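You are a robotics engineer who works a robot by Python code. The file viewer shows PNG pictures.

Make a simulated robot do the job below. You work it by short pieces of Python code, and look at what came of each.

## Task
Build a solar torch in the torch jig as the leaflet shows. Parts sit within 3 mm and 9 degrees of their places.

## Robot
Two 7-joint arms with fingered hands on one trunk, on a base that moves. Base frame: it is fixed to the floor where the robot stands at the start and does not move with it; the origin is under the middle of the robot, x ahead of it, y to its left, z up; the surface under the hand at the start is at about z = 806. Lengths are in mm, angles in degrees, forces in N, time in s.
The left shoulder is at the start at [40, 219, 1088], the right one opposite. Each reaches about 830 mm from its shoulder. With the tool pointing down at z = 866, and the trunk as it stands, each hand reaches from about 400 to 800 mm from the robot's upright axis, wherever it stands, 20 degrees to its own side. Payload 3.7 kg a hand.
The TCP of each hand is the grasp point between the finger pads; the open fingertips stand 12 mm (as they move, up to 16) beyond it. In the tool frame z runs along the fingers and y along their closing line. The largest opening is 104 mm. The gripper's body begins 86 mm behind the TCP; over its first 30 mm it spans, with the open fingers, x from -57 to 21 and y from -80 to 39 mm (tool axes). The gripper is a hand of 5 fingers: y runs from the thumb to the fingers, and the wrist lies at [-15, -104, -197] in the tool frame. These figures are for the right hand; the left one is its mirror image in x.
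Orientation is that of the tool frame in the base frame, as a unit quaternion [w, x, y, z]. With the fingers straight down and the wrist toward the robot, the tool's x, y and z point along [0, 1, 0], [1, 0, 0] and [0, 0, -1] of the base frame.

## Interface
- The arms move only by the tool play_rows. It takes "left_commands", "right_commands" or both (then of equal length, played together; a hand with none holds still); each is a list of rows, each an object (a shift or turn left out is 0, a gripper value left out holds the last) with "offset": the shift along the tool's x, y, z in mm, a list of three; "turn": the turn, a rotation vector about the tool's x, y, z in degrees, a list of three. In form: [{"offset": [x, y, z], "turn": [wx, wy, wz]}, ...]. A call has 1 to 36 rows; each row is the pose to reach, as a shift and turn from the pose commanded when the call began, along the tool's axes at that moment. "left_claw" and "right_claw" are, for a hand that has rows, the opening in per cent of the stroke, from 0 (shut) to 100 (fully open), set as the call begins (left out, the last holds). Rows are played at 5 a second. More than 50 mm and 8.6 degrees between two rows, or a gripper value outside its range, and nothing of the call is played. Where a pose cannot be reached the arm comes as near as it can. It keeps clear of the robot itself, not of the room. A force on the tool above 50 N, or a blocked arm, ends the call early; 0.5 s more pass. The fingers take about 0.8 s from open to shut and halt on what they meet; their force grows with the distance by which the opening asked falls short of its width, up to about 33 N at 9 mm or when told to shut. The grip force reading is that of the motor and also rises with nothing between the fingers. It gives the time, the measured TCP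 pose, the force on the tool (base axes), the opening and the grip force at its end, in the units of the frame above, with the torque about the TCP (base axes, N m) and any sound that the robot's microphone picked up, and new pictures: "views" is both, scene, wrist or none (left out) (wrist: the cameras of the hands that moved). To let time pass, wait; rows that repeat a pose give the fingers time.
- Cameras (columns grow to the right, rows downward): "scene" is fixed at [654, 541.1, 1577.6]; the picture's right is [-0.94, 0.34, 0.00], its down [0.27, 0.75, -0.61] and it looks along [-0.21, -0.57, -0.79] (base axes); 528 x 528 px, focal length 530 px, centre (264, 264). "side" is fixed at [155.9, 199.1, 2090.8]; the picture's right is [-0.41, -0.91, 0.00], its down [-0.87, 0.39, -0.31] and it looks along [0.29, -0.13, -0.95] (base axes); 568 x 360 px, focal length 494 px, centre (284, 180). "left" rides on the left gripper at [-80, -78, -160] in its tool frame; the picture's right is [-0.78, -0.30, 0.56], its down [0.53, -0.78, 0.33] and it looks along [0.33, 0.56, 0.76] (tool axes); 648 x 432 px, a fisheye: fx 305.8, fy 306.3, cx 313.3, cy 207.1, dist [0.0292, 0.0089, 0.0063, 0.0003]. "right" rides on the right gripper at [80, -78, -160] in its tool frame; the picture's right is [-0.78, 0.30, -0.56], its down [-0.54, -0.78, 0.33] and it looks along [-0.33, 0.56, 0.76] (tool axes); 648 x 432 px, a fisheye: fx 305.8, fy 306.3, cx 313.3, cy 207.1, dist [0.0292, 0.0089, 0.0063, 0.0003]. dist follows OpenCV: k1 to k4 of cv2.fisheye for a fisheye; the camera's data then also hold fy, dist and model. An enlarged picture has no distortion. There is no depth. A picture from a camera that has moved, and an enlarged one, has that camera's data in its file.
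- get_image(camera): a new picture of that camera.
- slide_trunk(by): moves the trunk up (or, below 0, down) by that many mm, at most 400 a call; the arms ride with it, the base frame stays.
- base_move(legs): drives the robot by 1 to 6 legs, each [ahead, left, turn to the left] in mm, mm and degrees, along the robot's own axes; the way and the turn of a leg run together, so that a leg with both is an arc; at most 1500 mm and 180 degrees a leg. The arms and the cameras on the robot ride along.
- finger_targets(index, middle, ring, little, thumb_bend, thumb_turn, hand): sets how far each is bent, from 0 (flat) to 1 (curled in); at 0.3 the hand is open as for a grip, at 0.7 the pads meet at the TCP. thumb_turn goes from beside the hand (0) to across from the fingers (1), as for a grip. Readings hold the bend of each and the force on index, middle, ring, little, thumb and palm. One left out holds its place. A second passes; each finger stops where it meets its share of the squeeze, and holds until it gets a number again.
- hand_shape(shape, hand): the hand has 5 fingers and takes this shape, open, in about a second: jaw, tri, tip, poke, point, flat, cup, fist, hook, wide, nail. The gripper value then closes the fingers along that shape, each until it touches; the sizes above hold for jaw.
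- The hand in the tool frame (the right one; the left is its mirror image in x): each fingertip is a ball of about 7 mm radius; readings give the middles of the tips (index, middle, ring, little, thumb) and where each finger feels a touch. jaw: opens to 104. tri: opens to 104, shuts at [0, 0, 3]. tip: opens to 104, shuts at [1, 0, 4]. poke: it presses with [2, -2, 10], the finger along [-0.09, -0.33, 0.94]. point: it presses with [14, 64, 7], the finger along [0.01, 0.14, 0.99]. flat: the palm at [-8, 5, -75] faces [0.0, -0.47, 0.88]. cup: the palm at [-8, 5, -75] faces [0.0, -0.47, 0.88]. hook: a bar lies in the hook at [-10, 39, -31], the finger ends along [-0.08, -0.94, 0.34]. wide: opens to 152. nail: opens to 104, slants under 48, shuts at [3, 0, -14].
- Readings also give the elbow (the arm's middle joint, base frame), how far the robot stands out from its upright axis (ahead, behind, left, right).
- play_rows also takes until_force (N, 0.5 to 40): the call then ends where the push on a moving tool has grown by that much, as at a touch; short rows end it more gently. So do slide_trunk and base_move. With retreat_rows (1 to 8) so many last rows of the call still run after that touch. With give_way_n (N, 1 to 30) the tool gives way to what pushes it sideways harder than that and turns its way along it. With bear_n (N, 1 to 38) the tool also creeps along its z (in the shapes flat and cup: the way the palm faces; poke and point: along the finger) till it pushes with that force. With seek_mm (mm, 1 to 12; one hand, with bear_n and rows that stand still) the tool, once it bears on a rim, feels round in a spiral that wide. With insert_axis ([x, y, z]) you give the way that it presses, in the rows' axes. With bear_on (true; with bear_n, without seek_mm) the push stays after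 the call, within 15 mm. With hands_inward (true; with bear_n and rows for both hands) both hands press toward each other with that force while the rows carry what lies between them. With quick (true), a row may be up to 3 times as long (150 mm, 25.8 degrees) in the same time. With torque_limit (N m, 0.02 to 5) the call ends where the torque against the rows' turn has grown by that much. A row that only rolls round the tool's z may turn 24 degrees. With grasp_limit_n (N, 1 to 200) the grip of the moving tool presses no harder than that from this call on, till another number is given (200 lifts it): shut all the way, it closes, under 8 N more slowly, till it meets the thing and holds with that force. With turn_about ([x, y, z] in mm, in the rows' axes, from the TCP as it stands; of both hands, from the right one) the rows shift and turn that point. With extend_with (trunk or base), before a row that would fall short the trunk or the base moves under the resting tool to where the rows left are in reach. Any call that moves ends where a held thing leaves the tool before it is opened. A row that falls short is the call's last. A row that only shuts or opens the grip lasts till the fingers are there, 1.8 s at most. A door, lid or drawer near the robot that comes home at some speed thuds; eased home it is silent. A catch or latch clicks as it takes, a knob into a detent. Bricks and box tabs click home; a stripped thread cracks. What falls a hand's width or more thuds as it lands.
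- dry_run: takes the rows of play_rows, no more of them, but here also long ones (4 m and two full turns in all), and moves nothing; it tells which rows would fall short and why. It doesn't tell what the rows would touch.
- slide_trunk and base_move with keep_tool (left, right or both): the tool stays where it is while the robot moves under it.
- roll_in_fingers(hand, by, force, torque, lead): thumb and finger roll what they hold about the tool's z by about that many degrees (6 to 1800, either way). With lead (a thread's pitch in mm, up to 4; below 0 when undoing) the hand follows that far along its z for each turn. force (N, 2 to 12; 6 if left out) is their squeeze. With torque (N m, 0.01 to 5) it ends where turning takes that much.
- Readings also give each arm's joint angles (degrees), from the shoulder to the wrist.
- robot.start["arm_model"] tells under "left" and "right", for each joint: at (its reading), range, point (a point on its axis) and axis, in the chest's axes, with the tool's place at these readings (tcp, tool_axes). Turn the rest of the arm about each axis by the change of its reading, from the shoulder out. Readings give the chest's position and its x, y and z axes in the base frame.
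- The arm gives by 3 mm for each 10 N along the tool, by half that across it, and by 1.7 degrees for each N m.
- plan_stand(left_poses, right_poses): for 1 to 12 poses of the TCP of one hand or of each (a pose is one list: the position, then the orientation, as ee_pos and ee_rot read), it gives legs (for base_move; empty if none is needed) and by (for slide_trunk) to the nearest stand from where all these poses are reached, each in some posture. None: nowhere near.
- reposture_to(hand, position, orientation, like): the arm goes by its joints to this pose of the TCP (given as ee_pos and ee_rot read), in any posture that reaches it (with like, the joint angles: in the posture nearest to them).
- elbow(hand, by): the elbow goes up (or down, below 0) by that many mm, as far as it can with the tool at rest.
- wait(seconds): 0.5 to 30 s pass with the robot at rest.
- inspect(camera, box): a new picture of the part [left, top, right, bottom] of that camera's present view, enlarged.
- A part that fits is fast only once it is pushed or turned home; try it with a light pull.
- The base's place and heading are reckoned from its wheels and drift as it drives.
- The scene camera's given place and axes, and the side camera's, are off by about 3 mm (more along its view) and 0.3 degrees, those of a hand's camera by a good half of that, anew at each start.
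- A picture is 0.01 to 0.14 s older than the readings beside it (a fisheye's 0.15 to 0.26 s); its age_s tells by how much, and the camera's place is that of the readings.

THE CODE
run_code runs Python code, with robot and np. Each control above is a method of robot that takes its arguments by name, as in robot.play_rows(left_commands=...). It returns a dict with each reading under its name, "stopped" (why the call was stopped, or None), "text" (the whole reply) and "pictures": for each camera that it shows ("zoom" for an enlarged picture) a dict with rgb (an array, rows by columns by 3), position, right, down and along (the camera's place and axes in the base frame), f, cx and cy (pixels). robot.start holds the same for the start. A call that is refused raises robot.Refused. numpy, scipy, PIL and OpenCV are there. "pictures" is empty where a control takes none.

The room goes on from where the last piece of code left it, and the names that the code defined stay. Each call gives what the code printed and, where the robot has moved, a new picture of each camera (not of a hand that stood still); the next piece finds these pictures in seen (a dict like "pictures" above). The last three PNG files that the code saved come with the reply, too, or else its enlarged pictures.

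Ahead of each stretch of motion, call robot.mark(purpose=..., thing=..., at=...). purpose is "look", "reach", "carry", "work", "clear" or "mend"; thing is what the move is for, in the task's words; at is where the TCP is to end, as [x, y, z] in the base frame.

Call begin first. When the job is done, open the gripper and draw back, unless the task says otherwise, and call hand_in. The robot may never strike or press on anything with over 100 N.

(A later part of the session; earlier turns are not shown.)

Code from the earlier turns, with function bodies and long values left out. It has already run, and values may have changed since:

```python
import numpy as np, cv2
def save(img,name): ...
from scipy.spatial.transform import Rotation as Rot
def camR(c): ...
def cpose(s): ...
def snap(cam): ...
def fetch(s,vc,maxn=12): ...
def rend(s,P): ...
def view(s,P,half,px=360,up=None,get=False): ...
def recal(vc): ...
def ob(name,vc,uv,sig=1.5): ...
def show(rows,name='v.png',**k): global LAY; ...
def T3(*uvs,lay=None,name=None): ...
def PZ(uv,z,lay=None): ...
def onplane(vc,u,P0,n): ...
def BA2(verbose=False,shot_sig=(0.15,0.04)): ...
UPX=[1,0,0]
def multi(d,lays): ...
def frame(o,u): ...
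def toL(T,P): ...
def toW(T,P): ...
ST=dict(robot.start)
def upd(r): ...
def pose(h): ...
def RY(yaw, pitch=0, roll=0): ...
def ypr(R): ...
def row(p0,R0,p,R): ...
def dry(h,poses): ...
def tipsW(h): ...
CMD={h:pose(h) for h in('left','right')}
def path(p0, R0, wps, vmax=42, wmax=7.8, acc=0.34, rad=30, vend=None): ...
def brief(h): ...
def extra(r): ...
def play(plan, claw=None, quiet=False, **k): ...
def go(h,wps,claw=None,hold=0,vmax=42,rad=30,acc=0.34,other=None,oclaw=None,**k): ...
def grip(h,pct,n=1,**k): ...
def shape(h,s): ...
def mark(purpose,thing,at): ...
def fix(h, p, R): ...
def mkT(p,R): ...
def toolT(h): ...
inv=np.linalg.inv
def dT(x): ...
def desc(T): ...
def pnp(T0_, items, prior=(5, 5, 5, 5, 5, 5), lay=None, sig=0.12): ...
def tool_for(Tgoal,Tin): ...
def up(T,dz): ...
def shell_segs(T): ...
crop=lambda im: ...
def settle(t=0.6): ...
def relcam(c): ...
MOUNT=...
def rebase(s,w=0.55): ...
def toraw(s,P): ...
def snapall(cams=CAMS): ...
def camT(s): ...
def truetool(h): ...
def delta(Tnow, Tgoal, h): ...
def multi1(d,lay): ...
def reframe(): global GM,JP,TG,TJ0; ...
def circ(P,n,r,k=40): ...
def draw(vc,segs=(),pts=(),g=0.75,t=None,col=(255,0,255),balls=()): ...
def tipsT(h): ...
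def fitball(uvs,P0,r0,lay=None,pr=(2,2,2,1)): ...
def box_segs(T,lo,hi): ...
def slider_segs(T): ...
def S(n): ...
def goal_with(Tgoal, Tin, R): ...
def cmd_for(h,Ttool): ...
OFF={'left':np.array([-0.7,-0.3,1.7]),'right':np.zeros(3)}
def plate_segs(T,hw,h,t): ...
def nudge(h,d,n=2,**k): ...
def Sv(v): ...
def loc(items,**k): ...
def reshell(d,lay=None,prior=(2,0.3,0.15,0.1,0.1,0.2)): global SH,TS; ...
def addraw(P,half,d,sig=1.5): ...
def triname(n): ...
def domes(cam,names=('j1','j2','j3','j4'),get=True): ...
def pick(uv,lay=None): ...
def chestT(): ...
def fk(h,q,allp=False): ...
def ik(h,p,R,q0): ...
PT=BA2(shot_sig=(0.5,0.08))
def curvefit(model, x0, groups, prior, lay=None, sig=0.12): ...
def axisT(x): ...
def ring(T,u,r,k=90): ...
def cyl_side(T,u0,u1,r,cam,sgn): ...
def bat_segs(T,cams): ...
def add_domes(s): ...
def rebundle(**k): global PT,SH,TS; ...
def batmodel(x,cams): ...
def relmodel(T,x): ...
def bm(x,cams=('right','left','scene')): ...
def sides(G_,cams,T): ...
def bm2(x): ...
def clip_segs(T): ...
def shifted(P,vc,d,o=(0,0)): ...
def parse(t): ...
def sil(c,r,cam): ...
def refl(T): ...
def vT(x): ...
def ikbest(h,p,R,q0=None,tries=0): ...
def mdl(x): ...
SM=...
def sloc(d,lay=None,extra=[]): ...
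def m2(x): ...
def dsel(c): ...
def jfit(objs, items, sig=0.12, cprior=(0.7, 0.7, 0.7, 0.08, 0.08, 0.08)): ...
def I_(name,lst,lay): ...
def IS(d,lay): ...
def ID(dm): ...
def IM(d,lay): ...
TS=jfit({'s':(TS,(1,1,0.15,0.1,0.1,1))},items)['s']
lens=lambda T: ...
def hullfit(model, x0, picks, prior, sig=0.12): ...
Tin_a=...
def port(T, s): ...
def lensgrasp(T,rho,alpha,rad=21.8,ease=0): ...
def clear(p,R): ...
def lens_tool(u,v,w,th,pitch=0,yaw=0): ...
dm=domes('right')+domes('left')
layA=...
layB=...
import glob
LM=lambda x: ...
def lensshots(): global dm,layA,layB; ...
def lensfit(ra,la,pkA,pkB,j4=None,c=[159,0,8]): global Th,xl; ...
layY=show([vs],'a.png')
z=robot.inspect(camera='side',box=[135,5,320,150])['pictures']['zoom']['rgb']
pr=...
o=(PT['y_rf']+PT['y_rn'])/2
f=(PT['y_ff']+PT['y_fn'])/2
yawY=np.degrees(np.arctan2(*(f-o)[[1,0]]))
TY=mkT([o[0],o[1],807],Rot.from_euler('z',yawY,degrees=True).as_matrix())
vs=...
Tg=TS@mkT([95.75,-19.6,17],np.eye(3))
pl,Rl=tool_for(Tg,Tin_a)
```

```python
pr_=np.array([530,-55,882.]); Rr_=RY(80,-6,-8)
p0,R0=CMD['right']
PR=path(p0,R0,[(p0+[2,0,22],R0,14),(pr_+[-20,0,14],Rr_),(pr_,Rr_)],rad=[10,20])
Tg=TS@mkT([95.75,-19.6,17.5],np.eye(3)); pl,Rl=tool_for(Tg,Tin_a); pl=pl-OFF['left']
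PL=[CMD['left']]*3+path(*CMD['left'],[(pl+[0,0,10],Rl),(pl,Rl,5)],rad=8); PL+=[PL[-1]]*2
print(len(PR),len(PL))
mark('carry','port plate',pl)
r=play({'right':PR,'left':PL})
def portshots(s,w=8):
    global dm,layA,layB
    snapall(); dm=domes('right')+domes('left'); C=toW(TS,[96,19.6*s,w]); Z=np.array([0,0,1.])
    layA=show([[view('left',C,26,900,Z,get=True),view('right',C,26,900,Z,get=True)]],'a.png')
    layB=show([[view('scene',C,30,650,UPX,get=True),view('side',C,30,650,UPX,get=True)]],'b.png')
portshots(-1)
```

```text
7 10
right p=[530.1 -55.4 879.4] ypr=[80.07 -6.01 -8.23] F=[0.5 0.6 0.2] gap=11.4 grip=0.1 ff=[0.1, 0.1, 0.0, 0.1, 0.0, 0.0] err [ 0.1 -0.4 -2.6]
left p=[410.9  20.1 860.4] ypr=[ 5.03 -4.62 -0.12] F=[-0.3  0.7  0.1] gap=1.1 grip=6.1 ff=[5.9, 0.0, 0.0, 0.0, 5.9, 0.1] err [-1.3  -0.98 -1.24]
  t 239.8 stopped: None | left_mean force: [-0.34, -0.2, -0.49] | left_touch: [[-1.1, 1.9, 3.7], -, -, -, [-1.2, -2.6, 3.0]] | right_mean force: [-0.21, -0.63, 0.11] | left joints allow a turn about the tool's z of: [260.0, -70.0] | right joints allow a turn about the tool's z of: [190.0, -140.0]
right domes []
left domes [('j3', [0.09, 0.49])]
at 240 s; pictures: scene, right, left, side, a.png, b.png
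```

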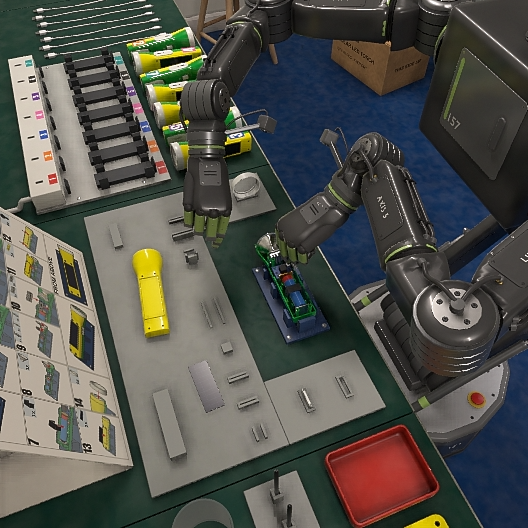

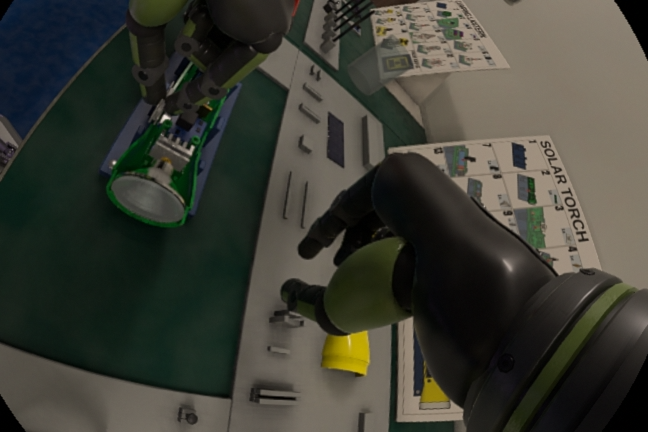

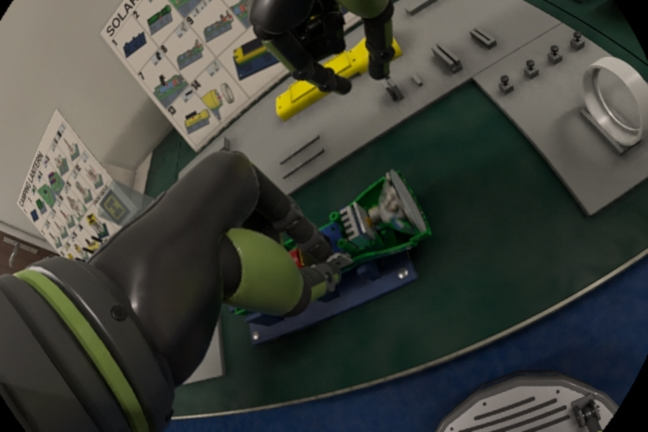

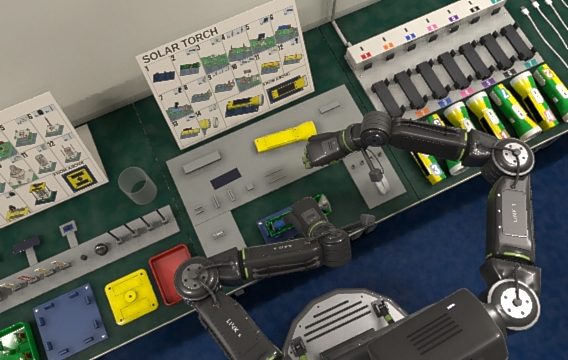

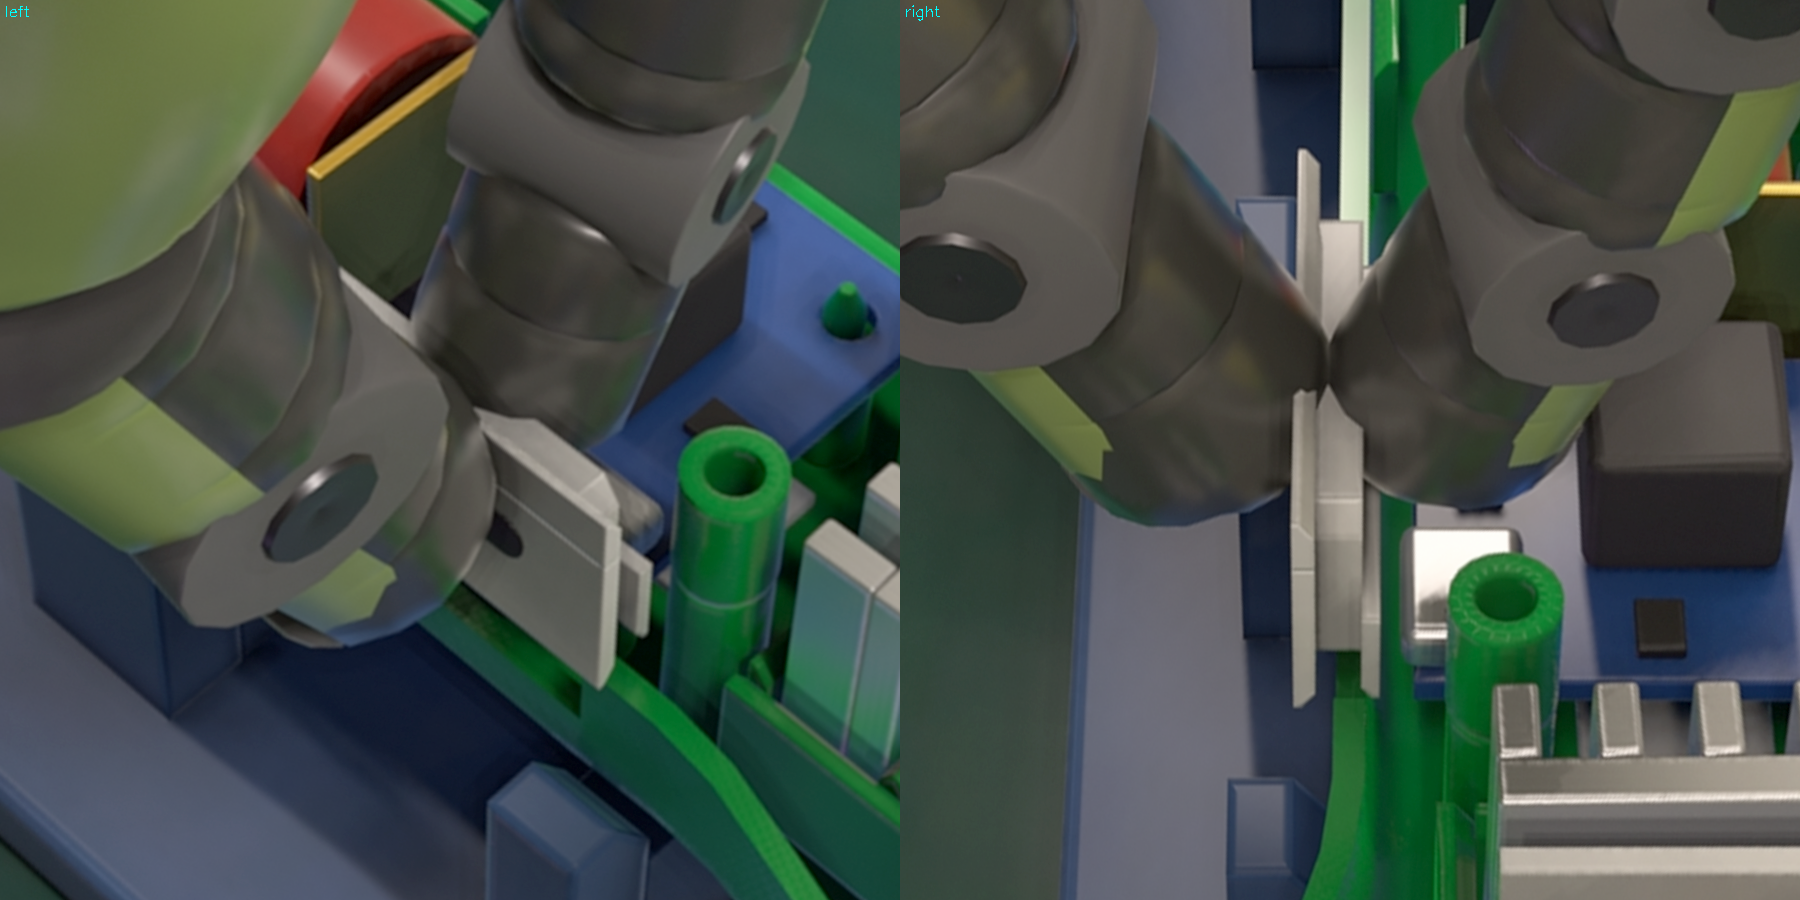

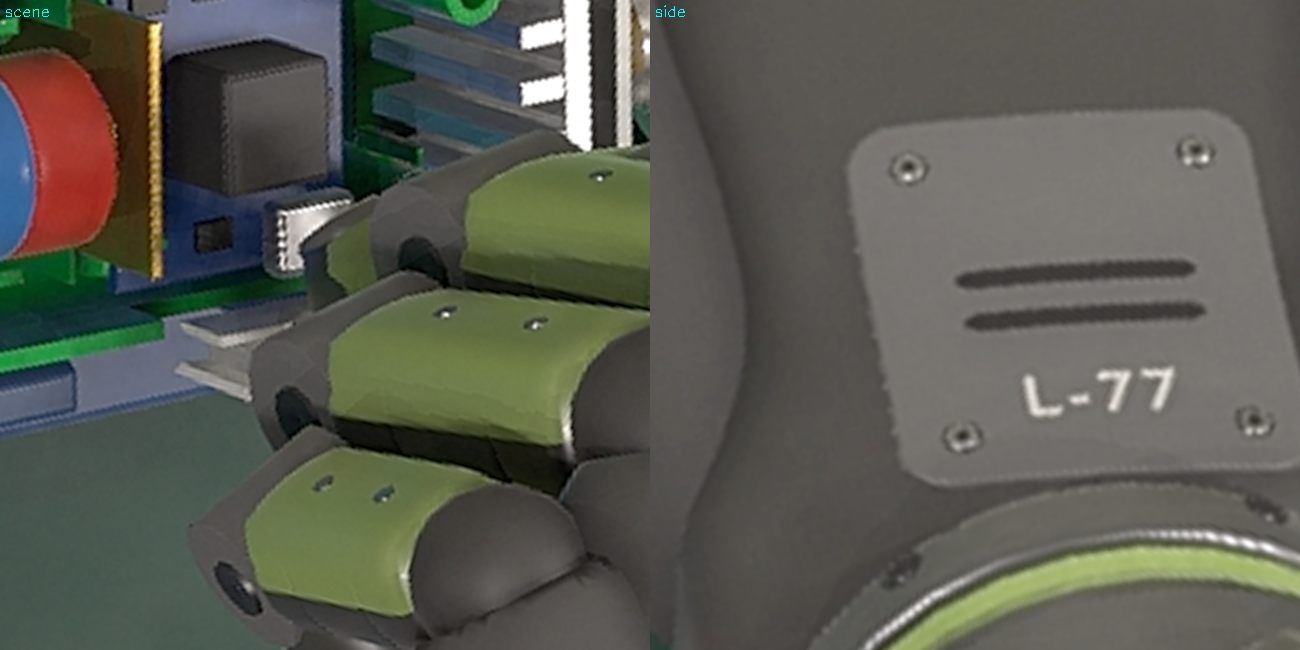

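```python
print({k:np.round(v,2).tolist() for k,v in SM.items()})
for s in port(np.eye(4),-1): print(np.round(s,2).tolist())
def notch(s): return [toW(TS,np.array([[70,v,0],[83.4,v,0],[83.4,v,-6.4],[108.1,v,-6.4],[108.1,v,0],[114,v,0]])) for v in(s*18.7,s*20.5)]
_=jfit({},ID(dm)+IS({'fn':(735,470)},layA)+IS({'fn':(1506,596)},layA),cprior=(1.2,1.2,1.2,.08,.08,.08))
Tp=truetool('left')@Tin_a; print(desc(inv(TS)@Tp))
show([[recal(l[2]) for l in layA]],'a.png',segs=port(Tp,-1)+notch(-1)); show([[recal(l[2]) for l in layB]],'b.png',segs=port(Tp,-1)+notch(-1)); None
```

```text
{'rf': [0.0, 11.0, 12.05], 'rn': [0.0, -11.0, 12.05], 'ff': [110.3, 11.0, 12.05], 'fn': [110.3, -11.0, 12.05], 'hf': [151.1, 28.0, 0.0], 'hn': [151.1, -28.0, 0.0], 'tf': [162.7, 26.0, 0.0], 'tn': [162.7, -26.0, 0.0], 'nnr': [83.4, -20.4, 0.0], 'nnf': [108.1, -20.4, 0.0], 'nfr': [83.4, 20.4, 0.0], 'nff': [108.1, 20.4, 0.0]}
[[-12.0, -1.27, -12.2], [12.0, -1.27, -12.2], [12.0, 1.27, -12.2], [-12.0, 1.27, -12.2], [-12.0, -1.27, -12.2]]
[[-12.0, -1.27, 0.0], [12.0, -1.27, 0.0], [12.0, 1.27, 0.0], [-12.0, 1.27, 0.0], [-12.0, -1.27, 0.0]]
[[-12.0, -1.27, -12.2], [-12.0, -1.27, 0.0]]
[[-12.0, 1.27, -12.2], [-12.0, 1.27, 0.0]]
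[[12.0, -1.27, -12.2], [12.0, -1.27, 0.0]]
[[12.0, 1.27, -12.2], [12.0, 1.27, 0.0]]
[[-14.5, -2.5, -13.65], [14.5, -2.5, -13.65], [14.5, -1.27, -13.65], [-14.5, -1.27, -13.65], [-14.5, -2.5, -13.65]]
[[-14.5, -2.5, 2.2], [14.5, -2.5, 2.2], [14.5, -1.27, 2.2], [-14.5, -1.27, 2.2], [-14.5, -2.5, 2.2]]
[[-14.5, -2.5, -13.65], [-14.5, -2.5, 2.2]]
[[-14.5, -1.27, -13.65], [-14.5, -1.27, 2.2]]
[[14.5, -2.5, -13.65], [14.5, -2.5, 2.2]]
[[14.5, -1.27, -13.65], [14.5, -1.27, 2.2]]
[[-14.0, 1.27, -13.65], [14.0, 1.27, -13.65], [14.0, 2.3, -13.65], [-14.0, 2.3, -13.65], [-14.0, 1.27, -13.65]]
[[-14.0, 1.27, -6.95], [14.0, 1.27, -6.95], [14.0, 2.3, -6.95], [-14.0, 2.3, -6.95], [-14.0, 1.27, -6.95]]
[[-14.0, 1.27, -13.65], [-14.0, 1.27, -6.95]]
[[-14.0, 2.3, -13.65], [-14.0, 2.3, -6.95]]
[[14.0, 1.27, -13.65], [14.0, 1.27, -6.95]]
[[14.0, 2.3, -13.65], [14.0, 2.3, -6.95]]
 shot left [-0.14 -0.18  0.4   0.02 -0.    0.02]
 shot right [-0.06  0.07 -0.01 -0.   -0.   -0.  ]
 res [0.02 0.02 0.  ]
p=[ 96.39 -20.17  15.69] rot=[-0.04  0.17  0.38]
at 240 s; pictures: a.png, b.png
```

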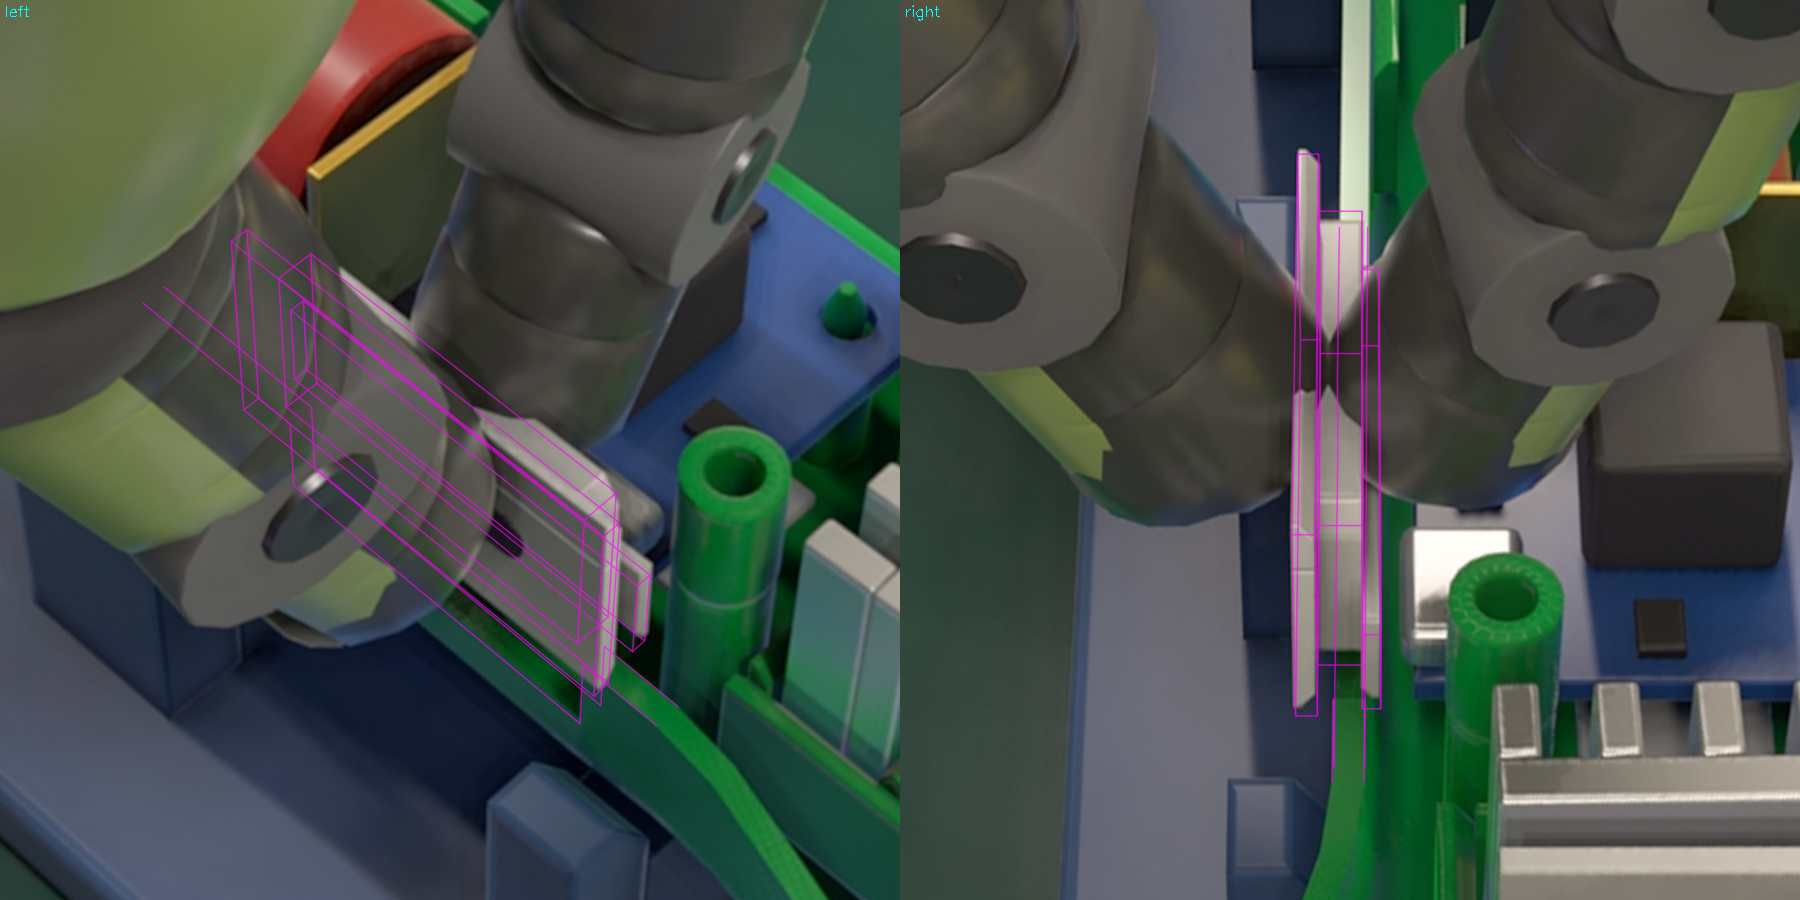

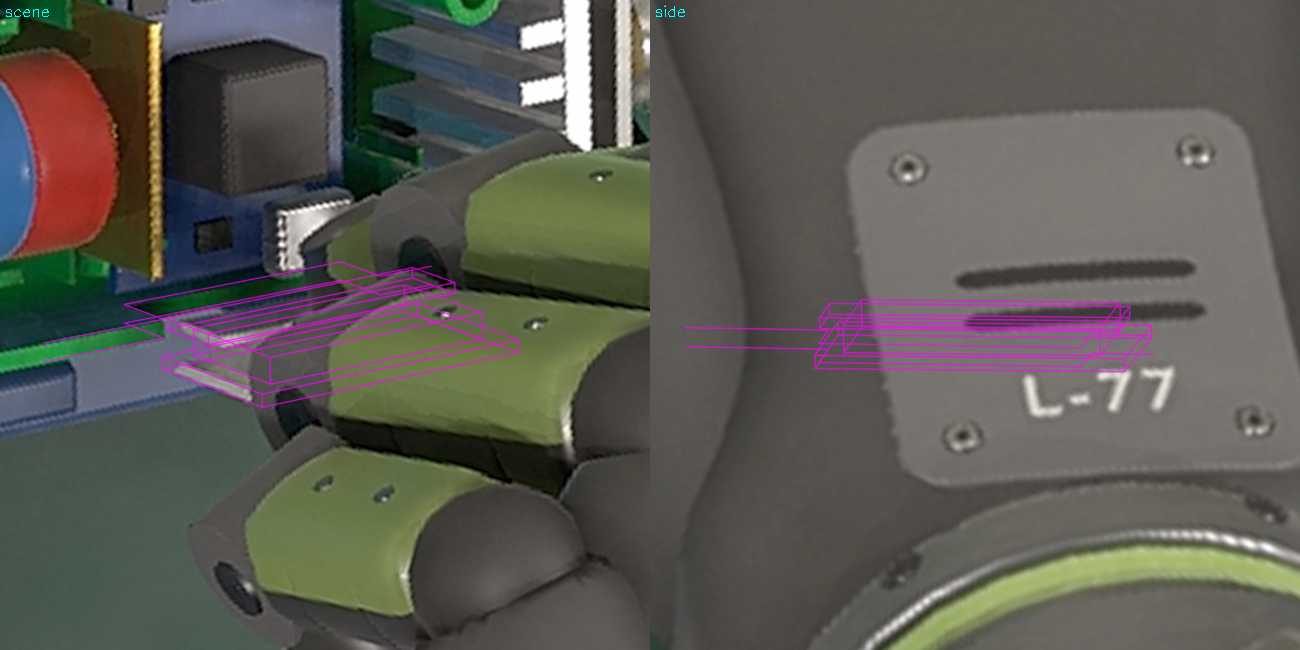

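```python
p0,R0=CMD['left']; d=Sv([-0.55,0.65,-1.9]); R1=Rot.from_euler('z',-0.2,degrees=True).as_matrix()@R0
mark('carry','port plate',p0+Sv([-0.55,0.65,-6.5]))
r=play({'left':[(p0+Sv([-0.5,0.6,-0.8]),R1),(p0+d,R1),(p0+d,R1)]},until_force=3)
portshots(-1)
def portover(s,it):
    global Tp
    _=jfit({},ID(dm)+it,cprior=(1.2,1.2,1.2,.08,.08,.08))
    Tp=truetool('left')@Tin_a; print(desc(inv(TS)@Tp))
    show([[recal(l[2]) for l in layA]],'b.png',segs=port(Tp,s)+notch(s))
```

```text
left p=[411.9  20.5 858.5] ypr=[ 4.55 -4.86 -0.19] F=[-1.  -0.7 -1.1] gap=1.1 grip=5.8 ff=[5.9, 0.1, 0.0, 0.0, 5.9, 0.0] err [-0.95 -1.14 -1.24]
  t 240.7 stopped: None | left_touch: [[-1.1, 2.0, 3.9], -, -, -, [-0.9, -2.0, 3.0]] | left joints allow a turn about the tool's z of: [260.0, -70.0]
right domes []
left domes [('j3', [1.28, 0.06])]
at 241 s; pictures: scene, side, a.png, b.png
```

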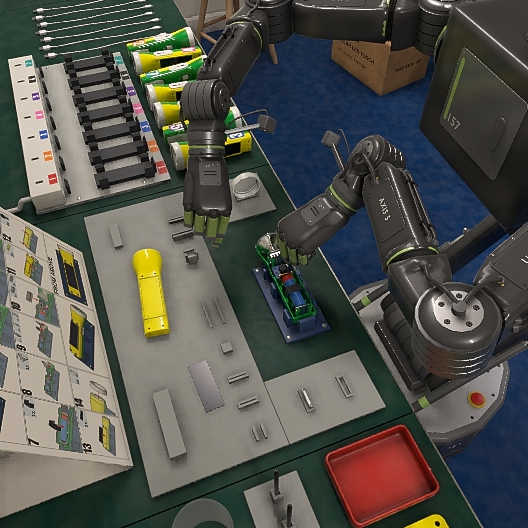

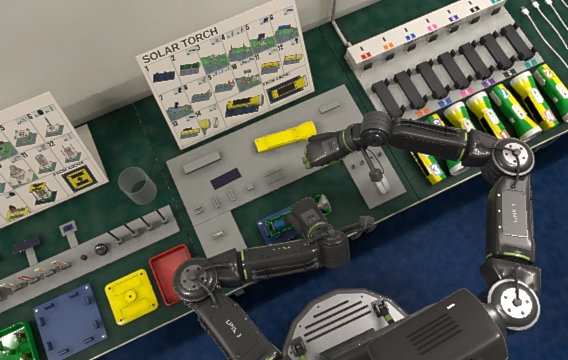

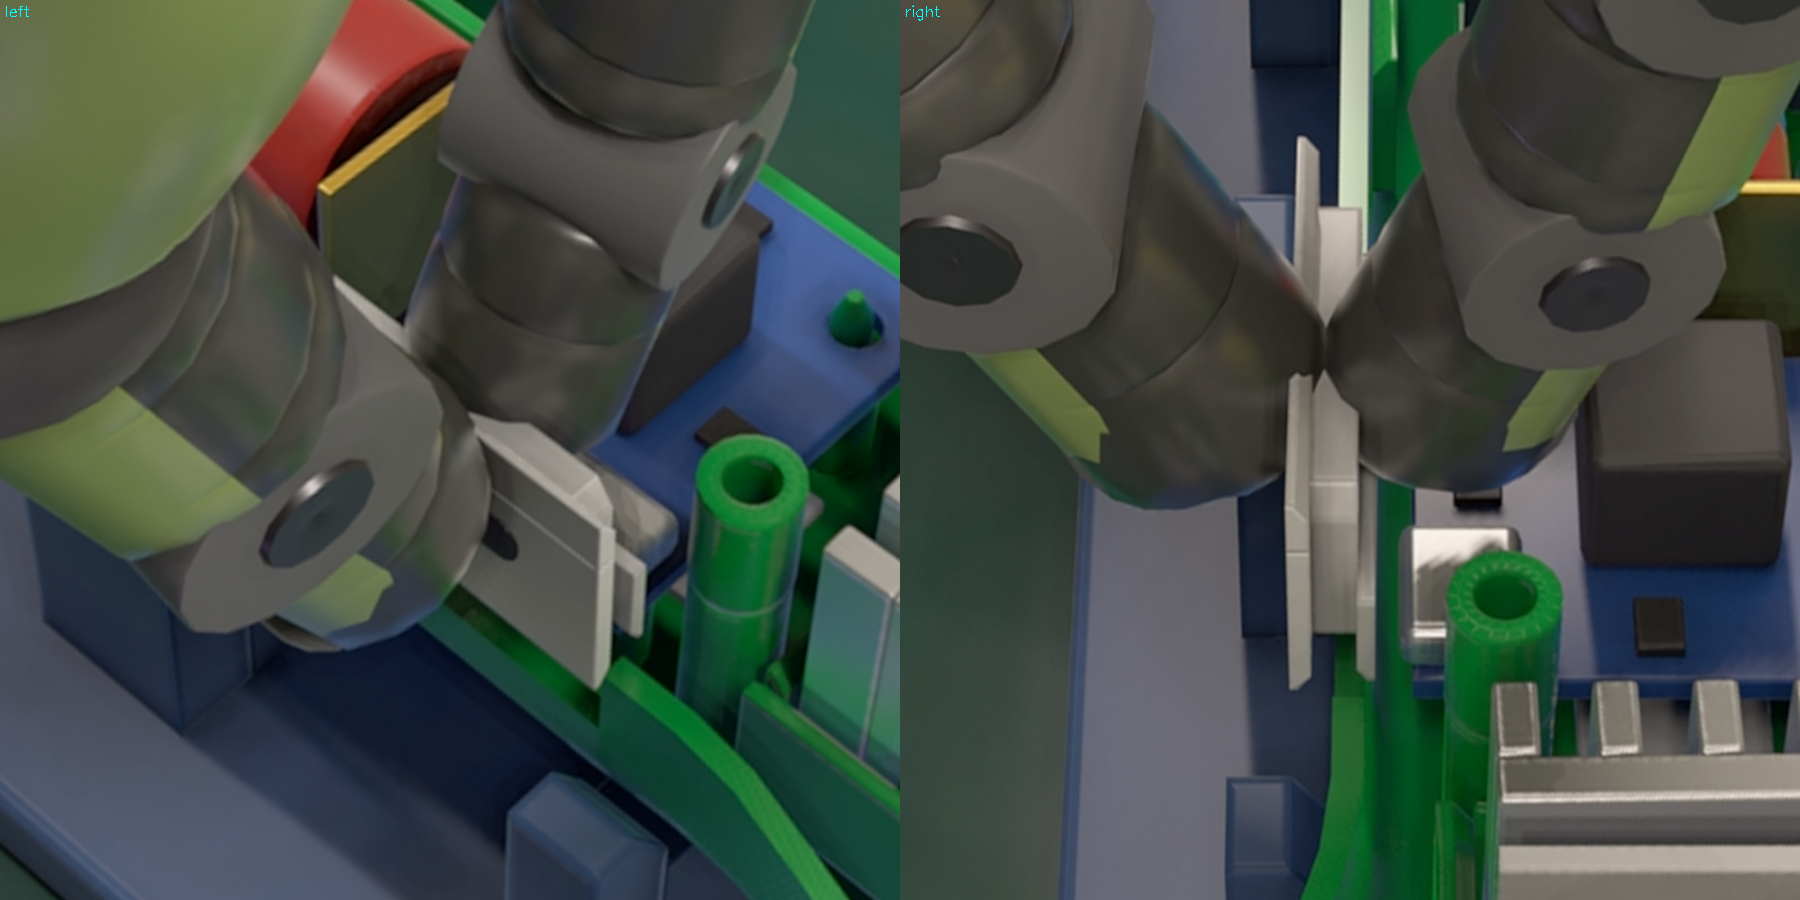

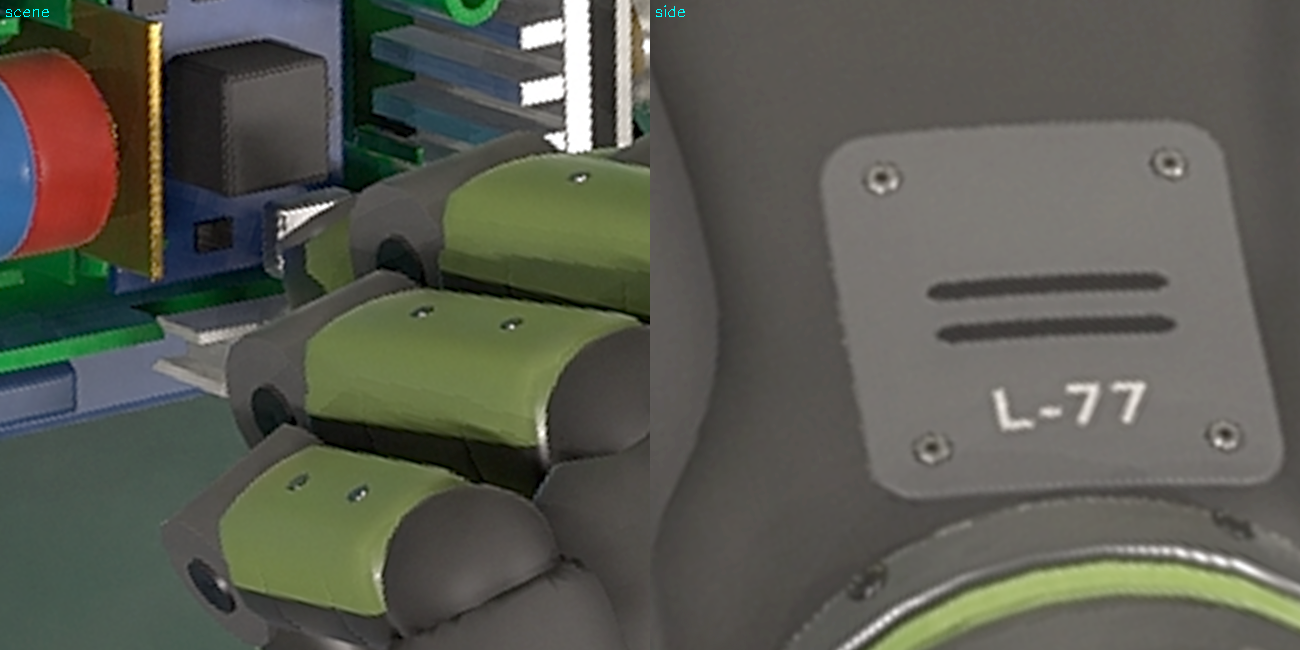

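```python
portover(-1,IS({'fn':(752,479)},layA)+IS({'fn':(1505,594)},layA)+IS({'nnf':(603,675)},layA))
print(ST['left_joints'] if 'left_joints' in ST else [k for k in ST])
```

```text
shot left [-1.19  0.2   0.09  0.   -0.02  0.01]
 shot right [-0.07  0.18  0.02 -0.   -0.   -0.  ]
 res [0.01 0.02 0.   0.02]
p=[ 94.45 -20.01  14.53] rot=[ 0.26  0.04 -0.1 ]
['stopped', 'text', 'time_s', 'left_ee_pos', 'left_ee_rot', 'left_force', 'left_wrist_torque', 'left_finger_gap', 'left_grasp_force', 'left_shape', 'left_bend', 'left_finger forces', 'left_fingertips', 'left_joint angles', 'left_elbow', 'right_ee_pos', 'right_ee_rot', 'right_force', 'right_wrist_torque', 'right_finger_gap', 'right_grasp_force', 'right_shape', 'right_bend', 'right_finger forces', 'right_fingertips', 'right_joint angles', 'right_elbow', 'trunk travel left (down, up)', 'robot x, y, heading', 'stands out', 'chest position', 'chest axes', 'pictures', 'arm_model', "left joints allow a turn about the tool's z of", 'left_mean force', 'left_touch', 'right_mean force', 'taken', 'stopped in row 4 (left hand)', 'stopped in row 12 (left hand)', "right joints allow a turn about the tool's z of", 'right_touch', 'stopped in row 5 (right hand)', 'stopped in row 10 (right hand)', 'stopped in row 12 (right hand)', 'heard', 'left hand out of reach, approached as far as the arm can', 'stopped in row 4 (right hand)', 'every row is in reach', 'right fingertips at the last pose, as now bent (base frame)', 'stopped in row 7 (left hand)']
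at 241 s; pictures: b.png
```

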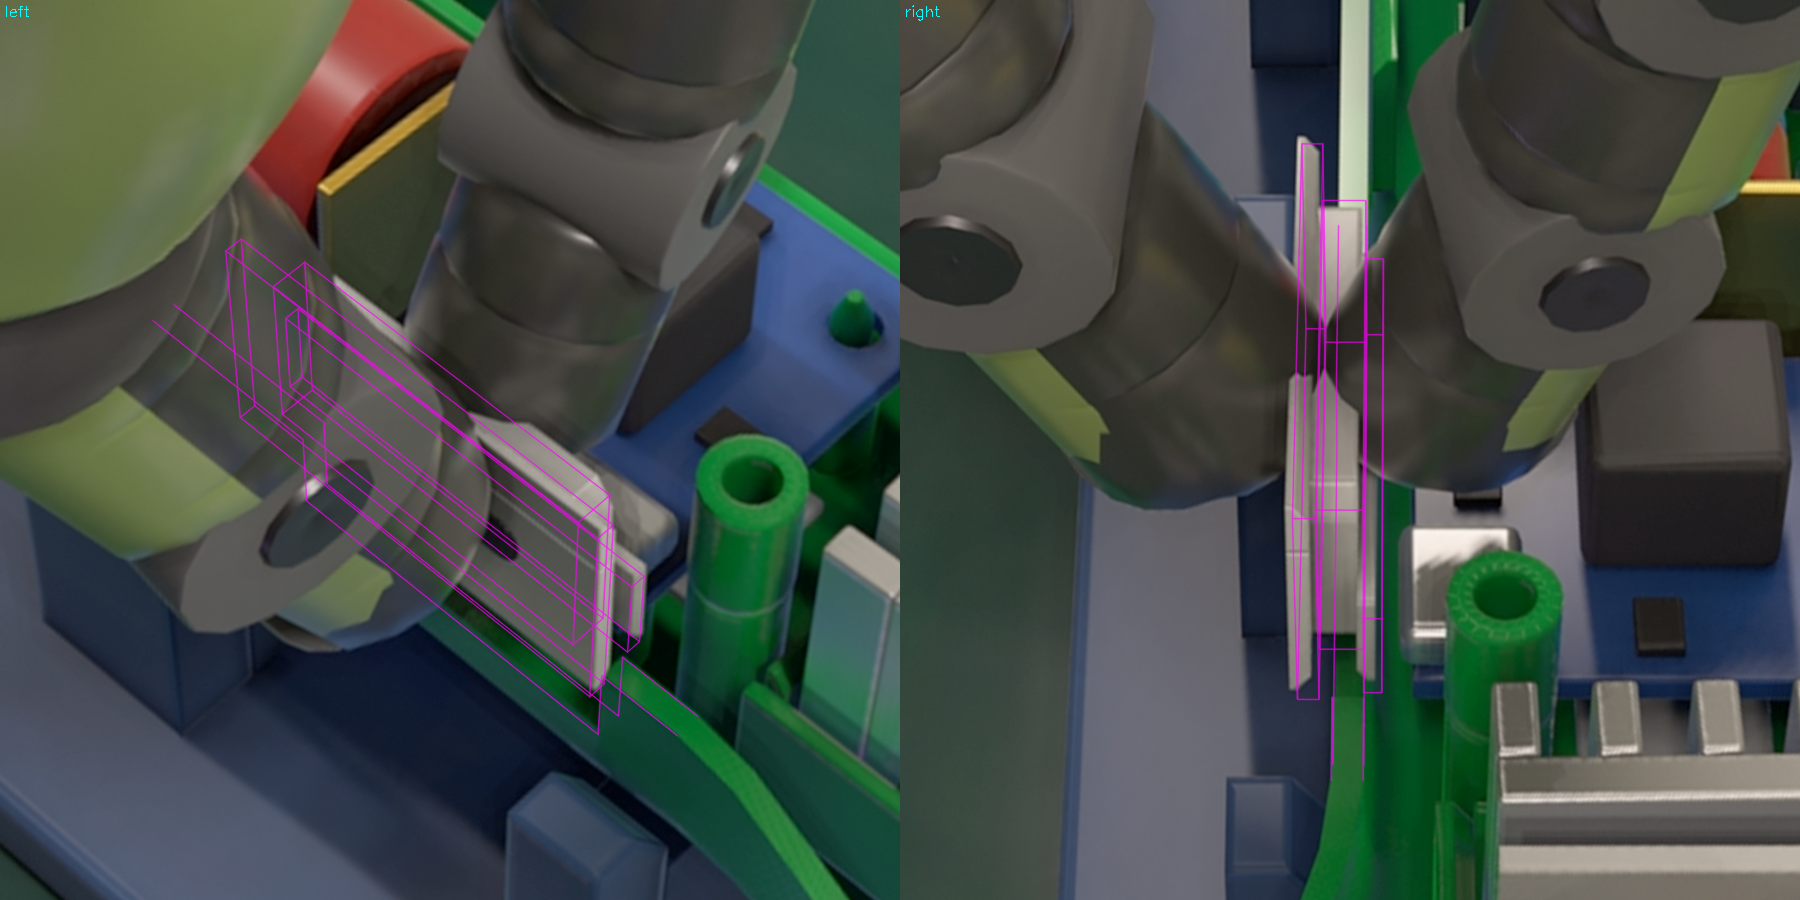

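```python
r=nudge('left',Sv([1.3,0.9,-0.8]),n=2,until_force=3)
portshots(-1)
```

```text
left p=[413.   19.1 858. ] ypr=[ 4.55 -4.86 -0.19] F=[ 0.3  0.8 -0.1] gap=1.1 grip=6.6 ff=[5.9, 0.0, 0.1, 0.1, 5.9, 0.1] err [-0.77 -1.25 -0.95]
  t 241.5 stopped: None | left_touch: [[-0.9, 2.1, 4.1], -, -, -, [-1.3, -1.5, 2.4]] | left joints allow a turn about the tool's z of: [260.0, -70.0]
right domes []
left domes [('j3', [0.2, 0.1])]
at 242 s; pictures: scene, side, a.png, b.png
```

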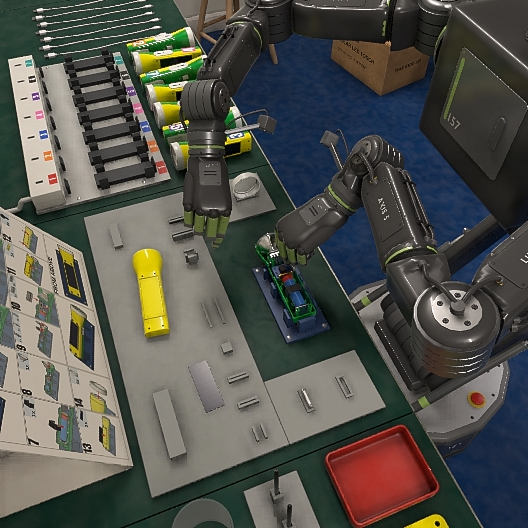

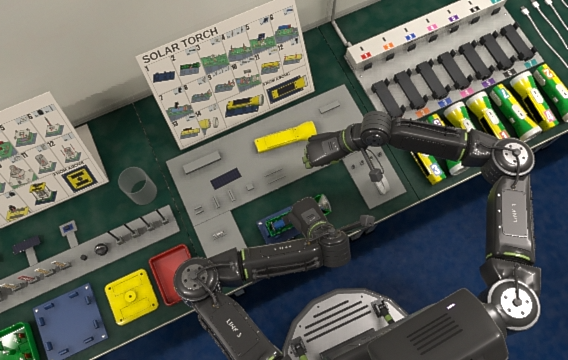

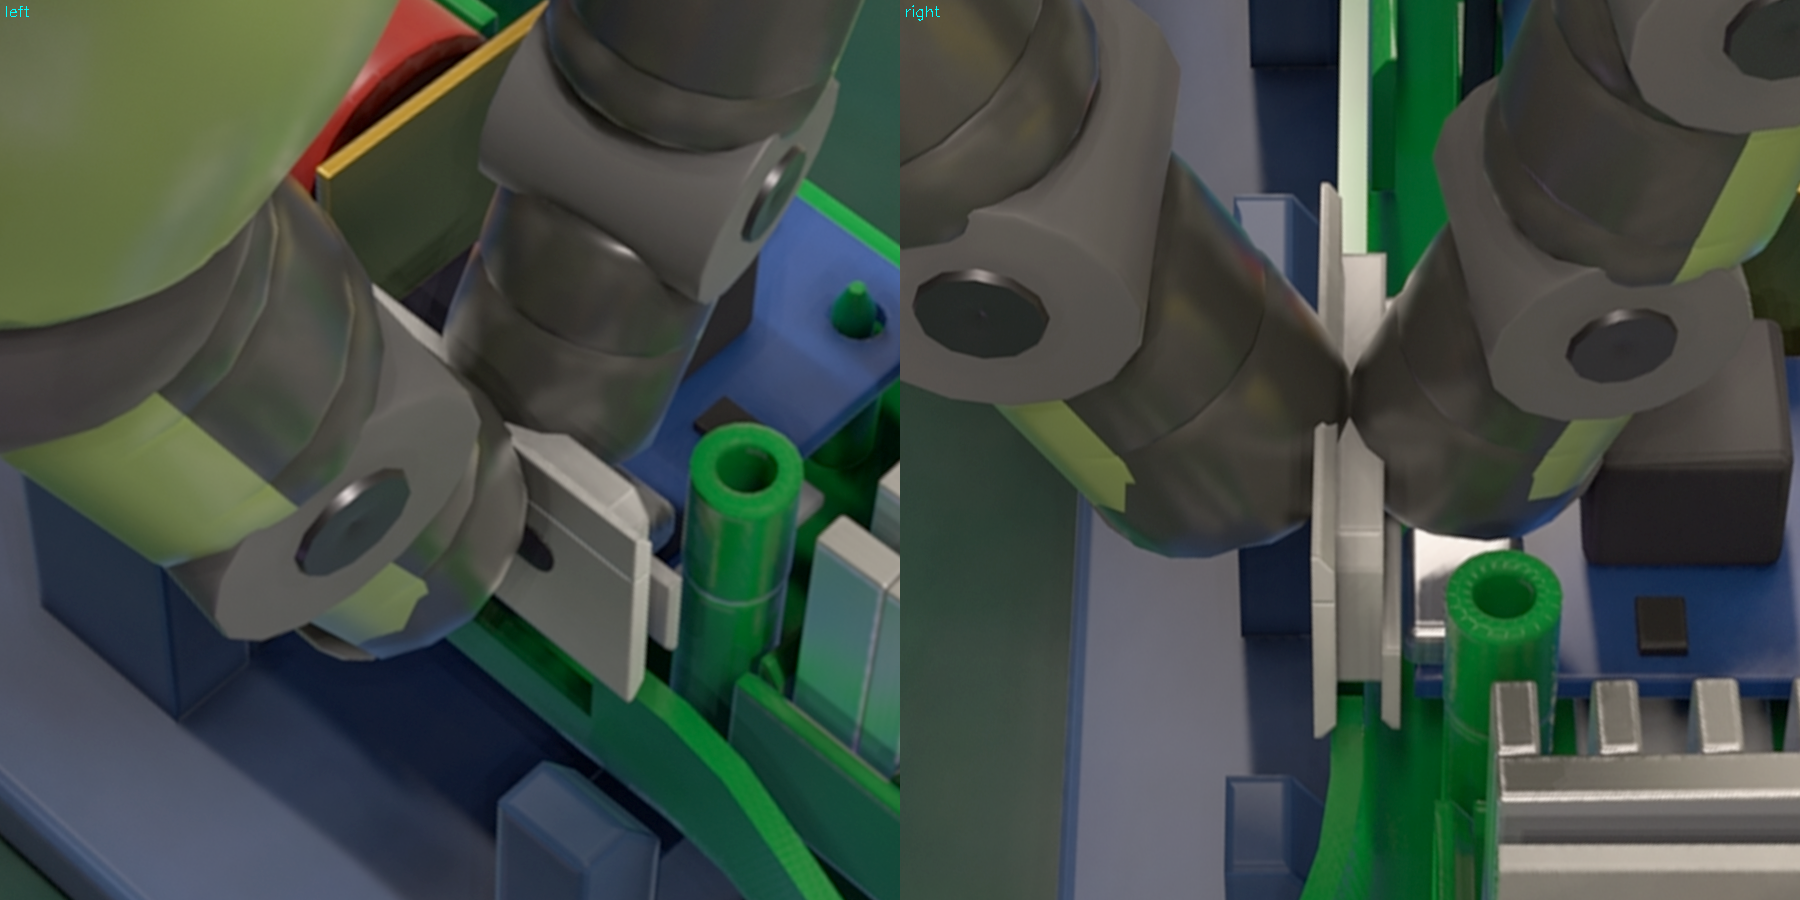

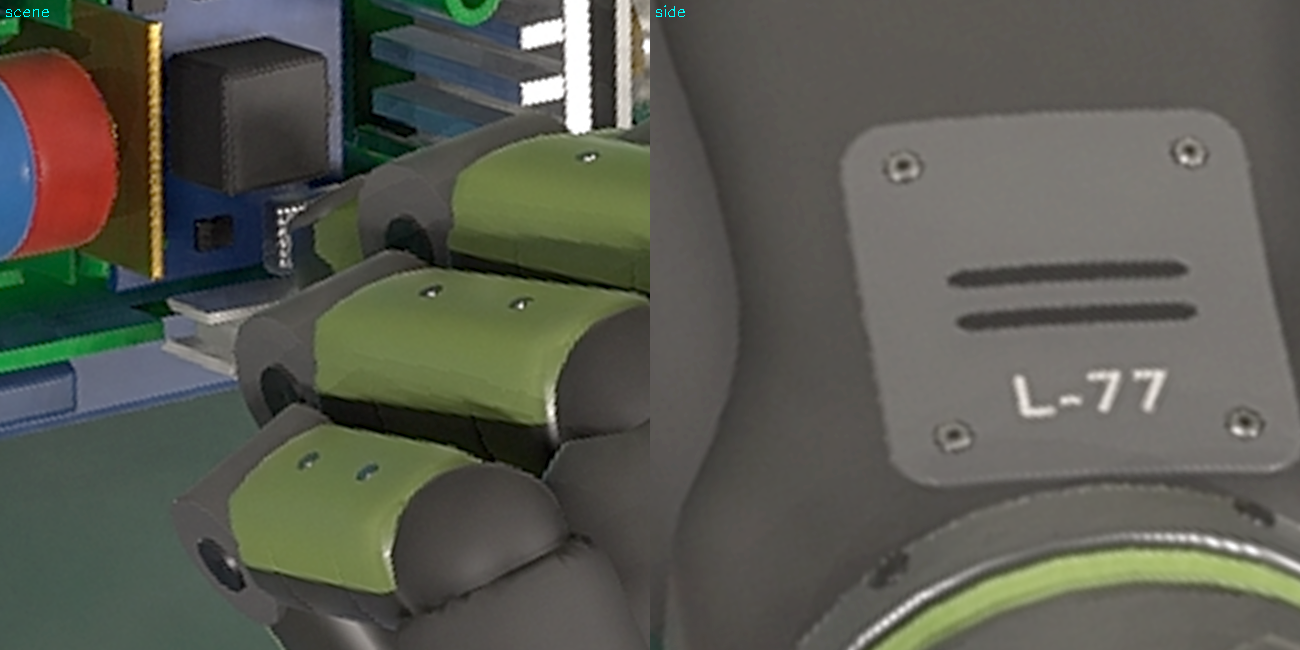

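```python
p0,R0=CMD['left']
rows=[(p0+Sv(d),R0) for d in ([-0.35,-0.4,-0.5],[-0.4,-0.45,-1.4],[-0.4,-0.45,-2.4],[-0.4,-0.45,-3.3],[-0.4,-0.45,-3.3])]
r=play({'left':rows},until_force=3)
portshots(-1)
```

```text
left p=[412.5  18.9 856.8] ypr=[ 4.39 -4.86 -0.19] F=[ 0.3 -0.2  0.5] gap=1.1 grip=6.5 ff=[5.9, 0.0, 0.0, 0.0, 6.1, 0.0] err [-0.82 -1.84  1.16]
  t 242.7 stopped: None | left_touch: [[-1.4, 2.0, 3.8], -, -, -, [-1.3, -2.1, 3.0]] | left joints allow a turn about the tool's z of: [260.0, -70.0]
right domes []
left domes [('j3', [-0.05, 0.08])]
at 243 s; pictures: scene, side, a.png, b.png
```

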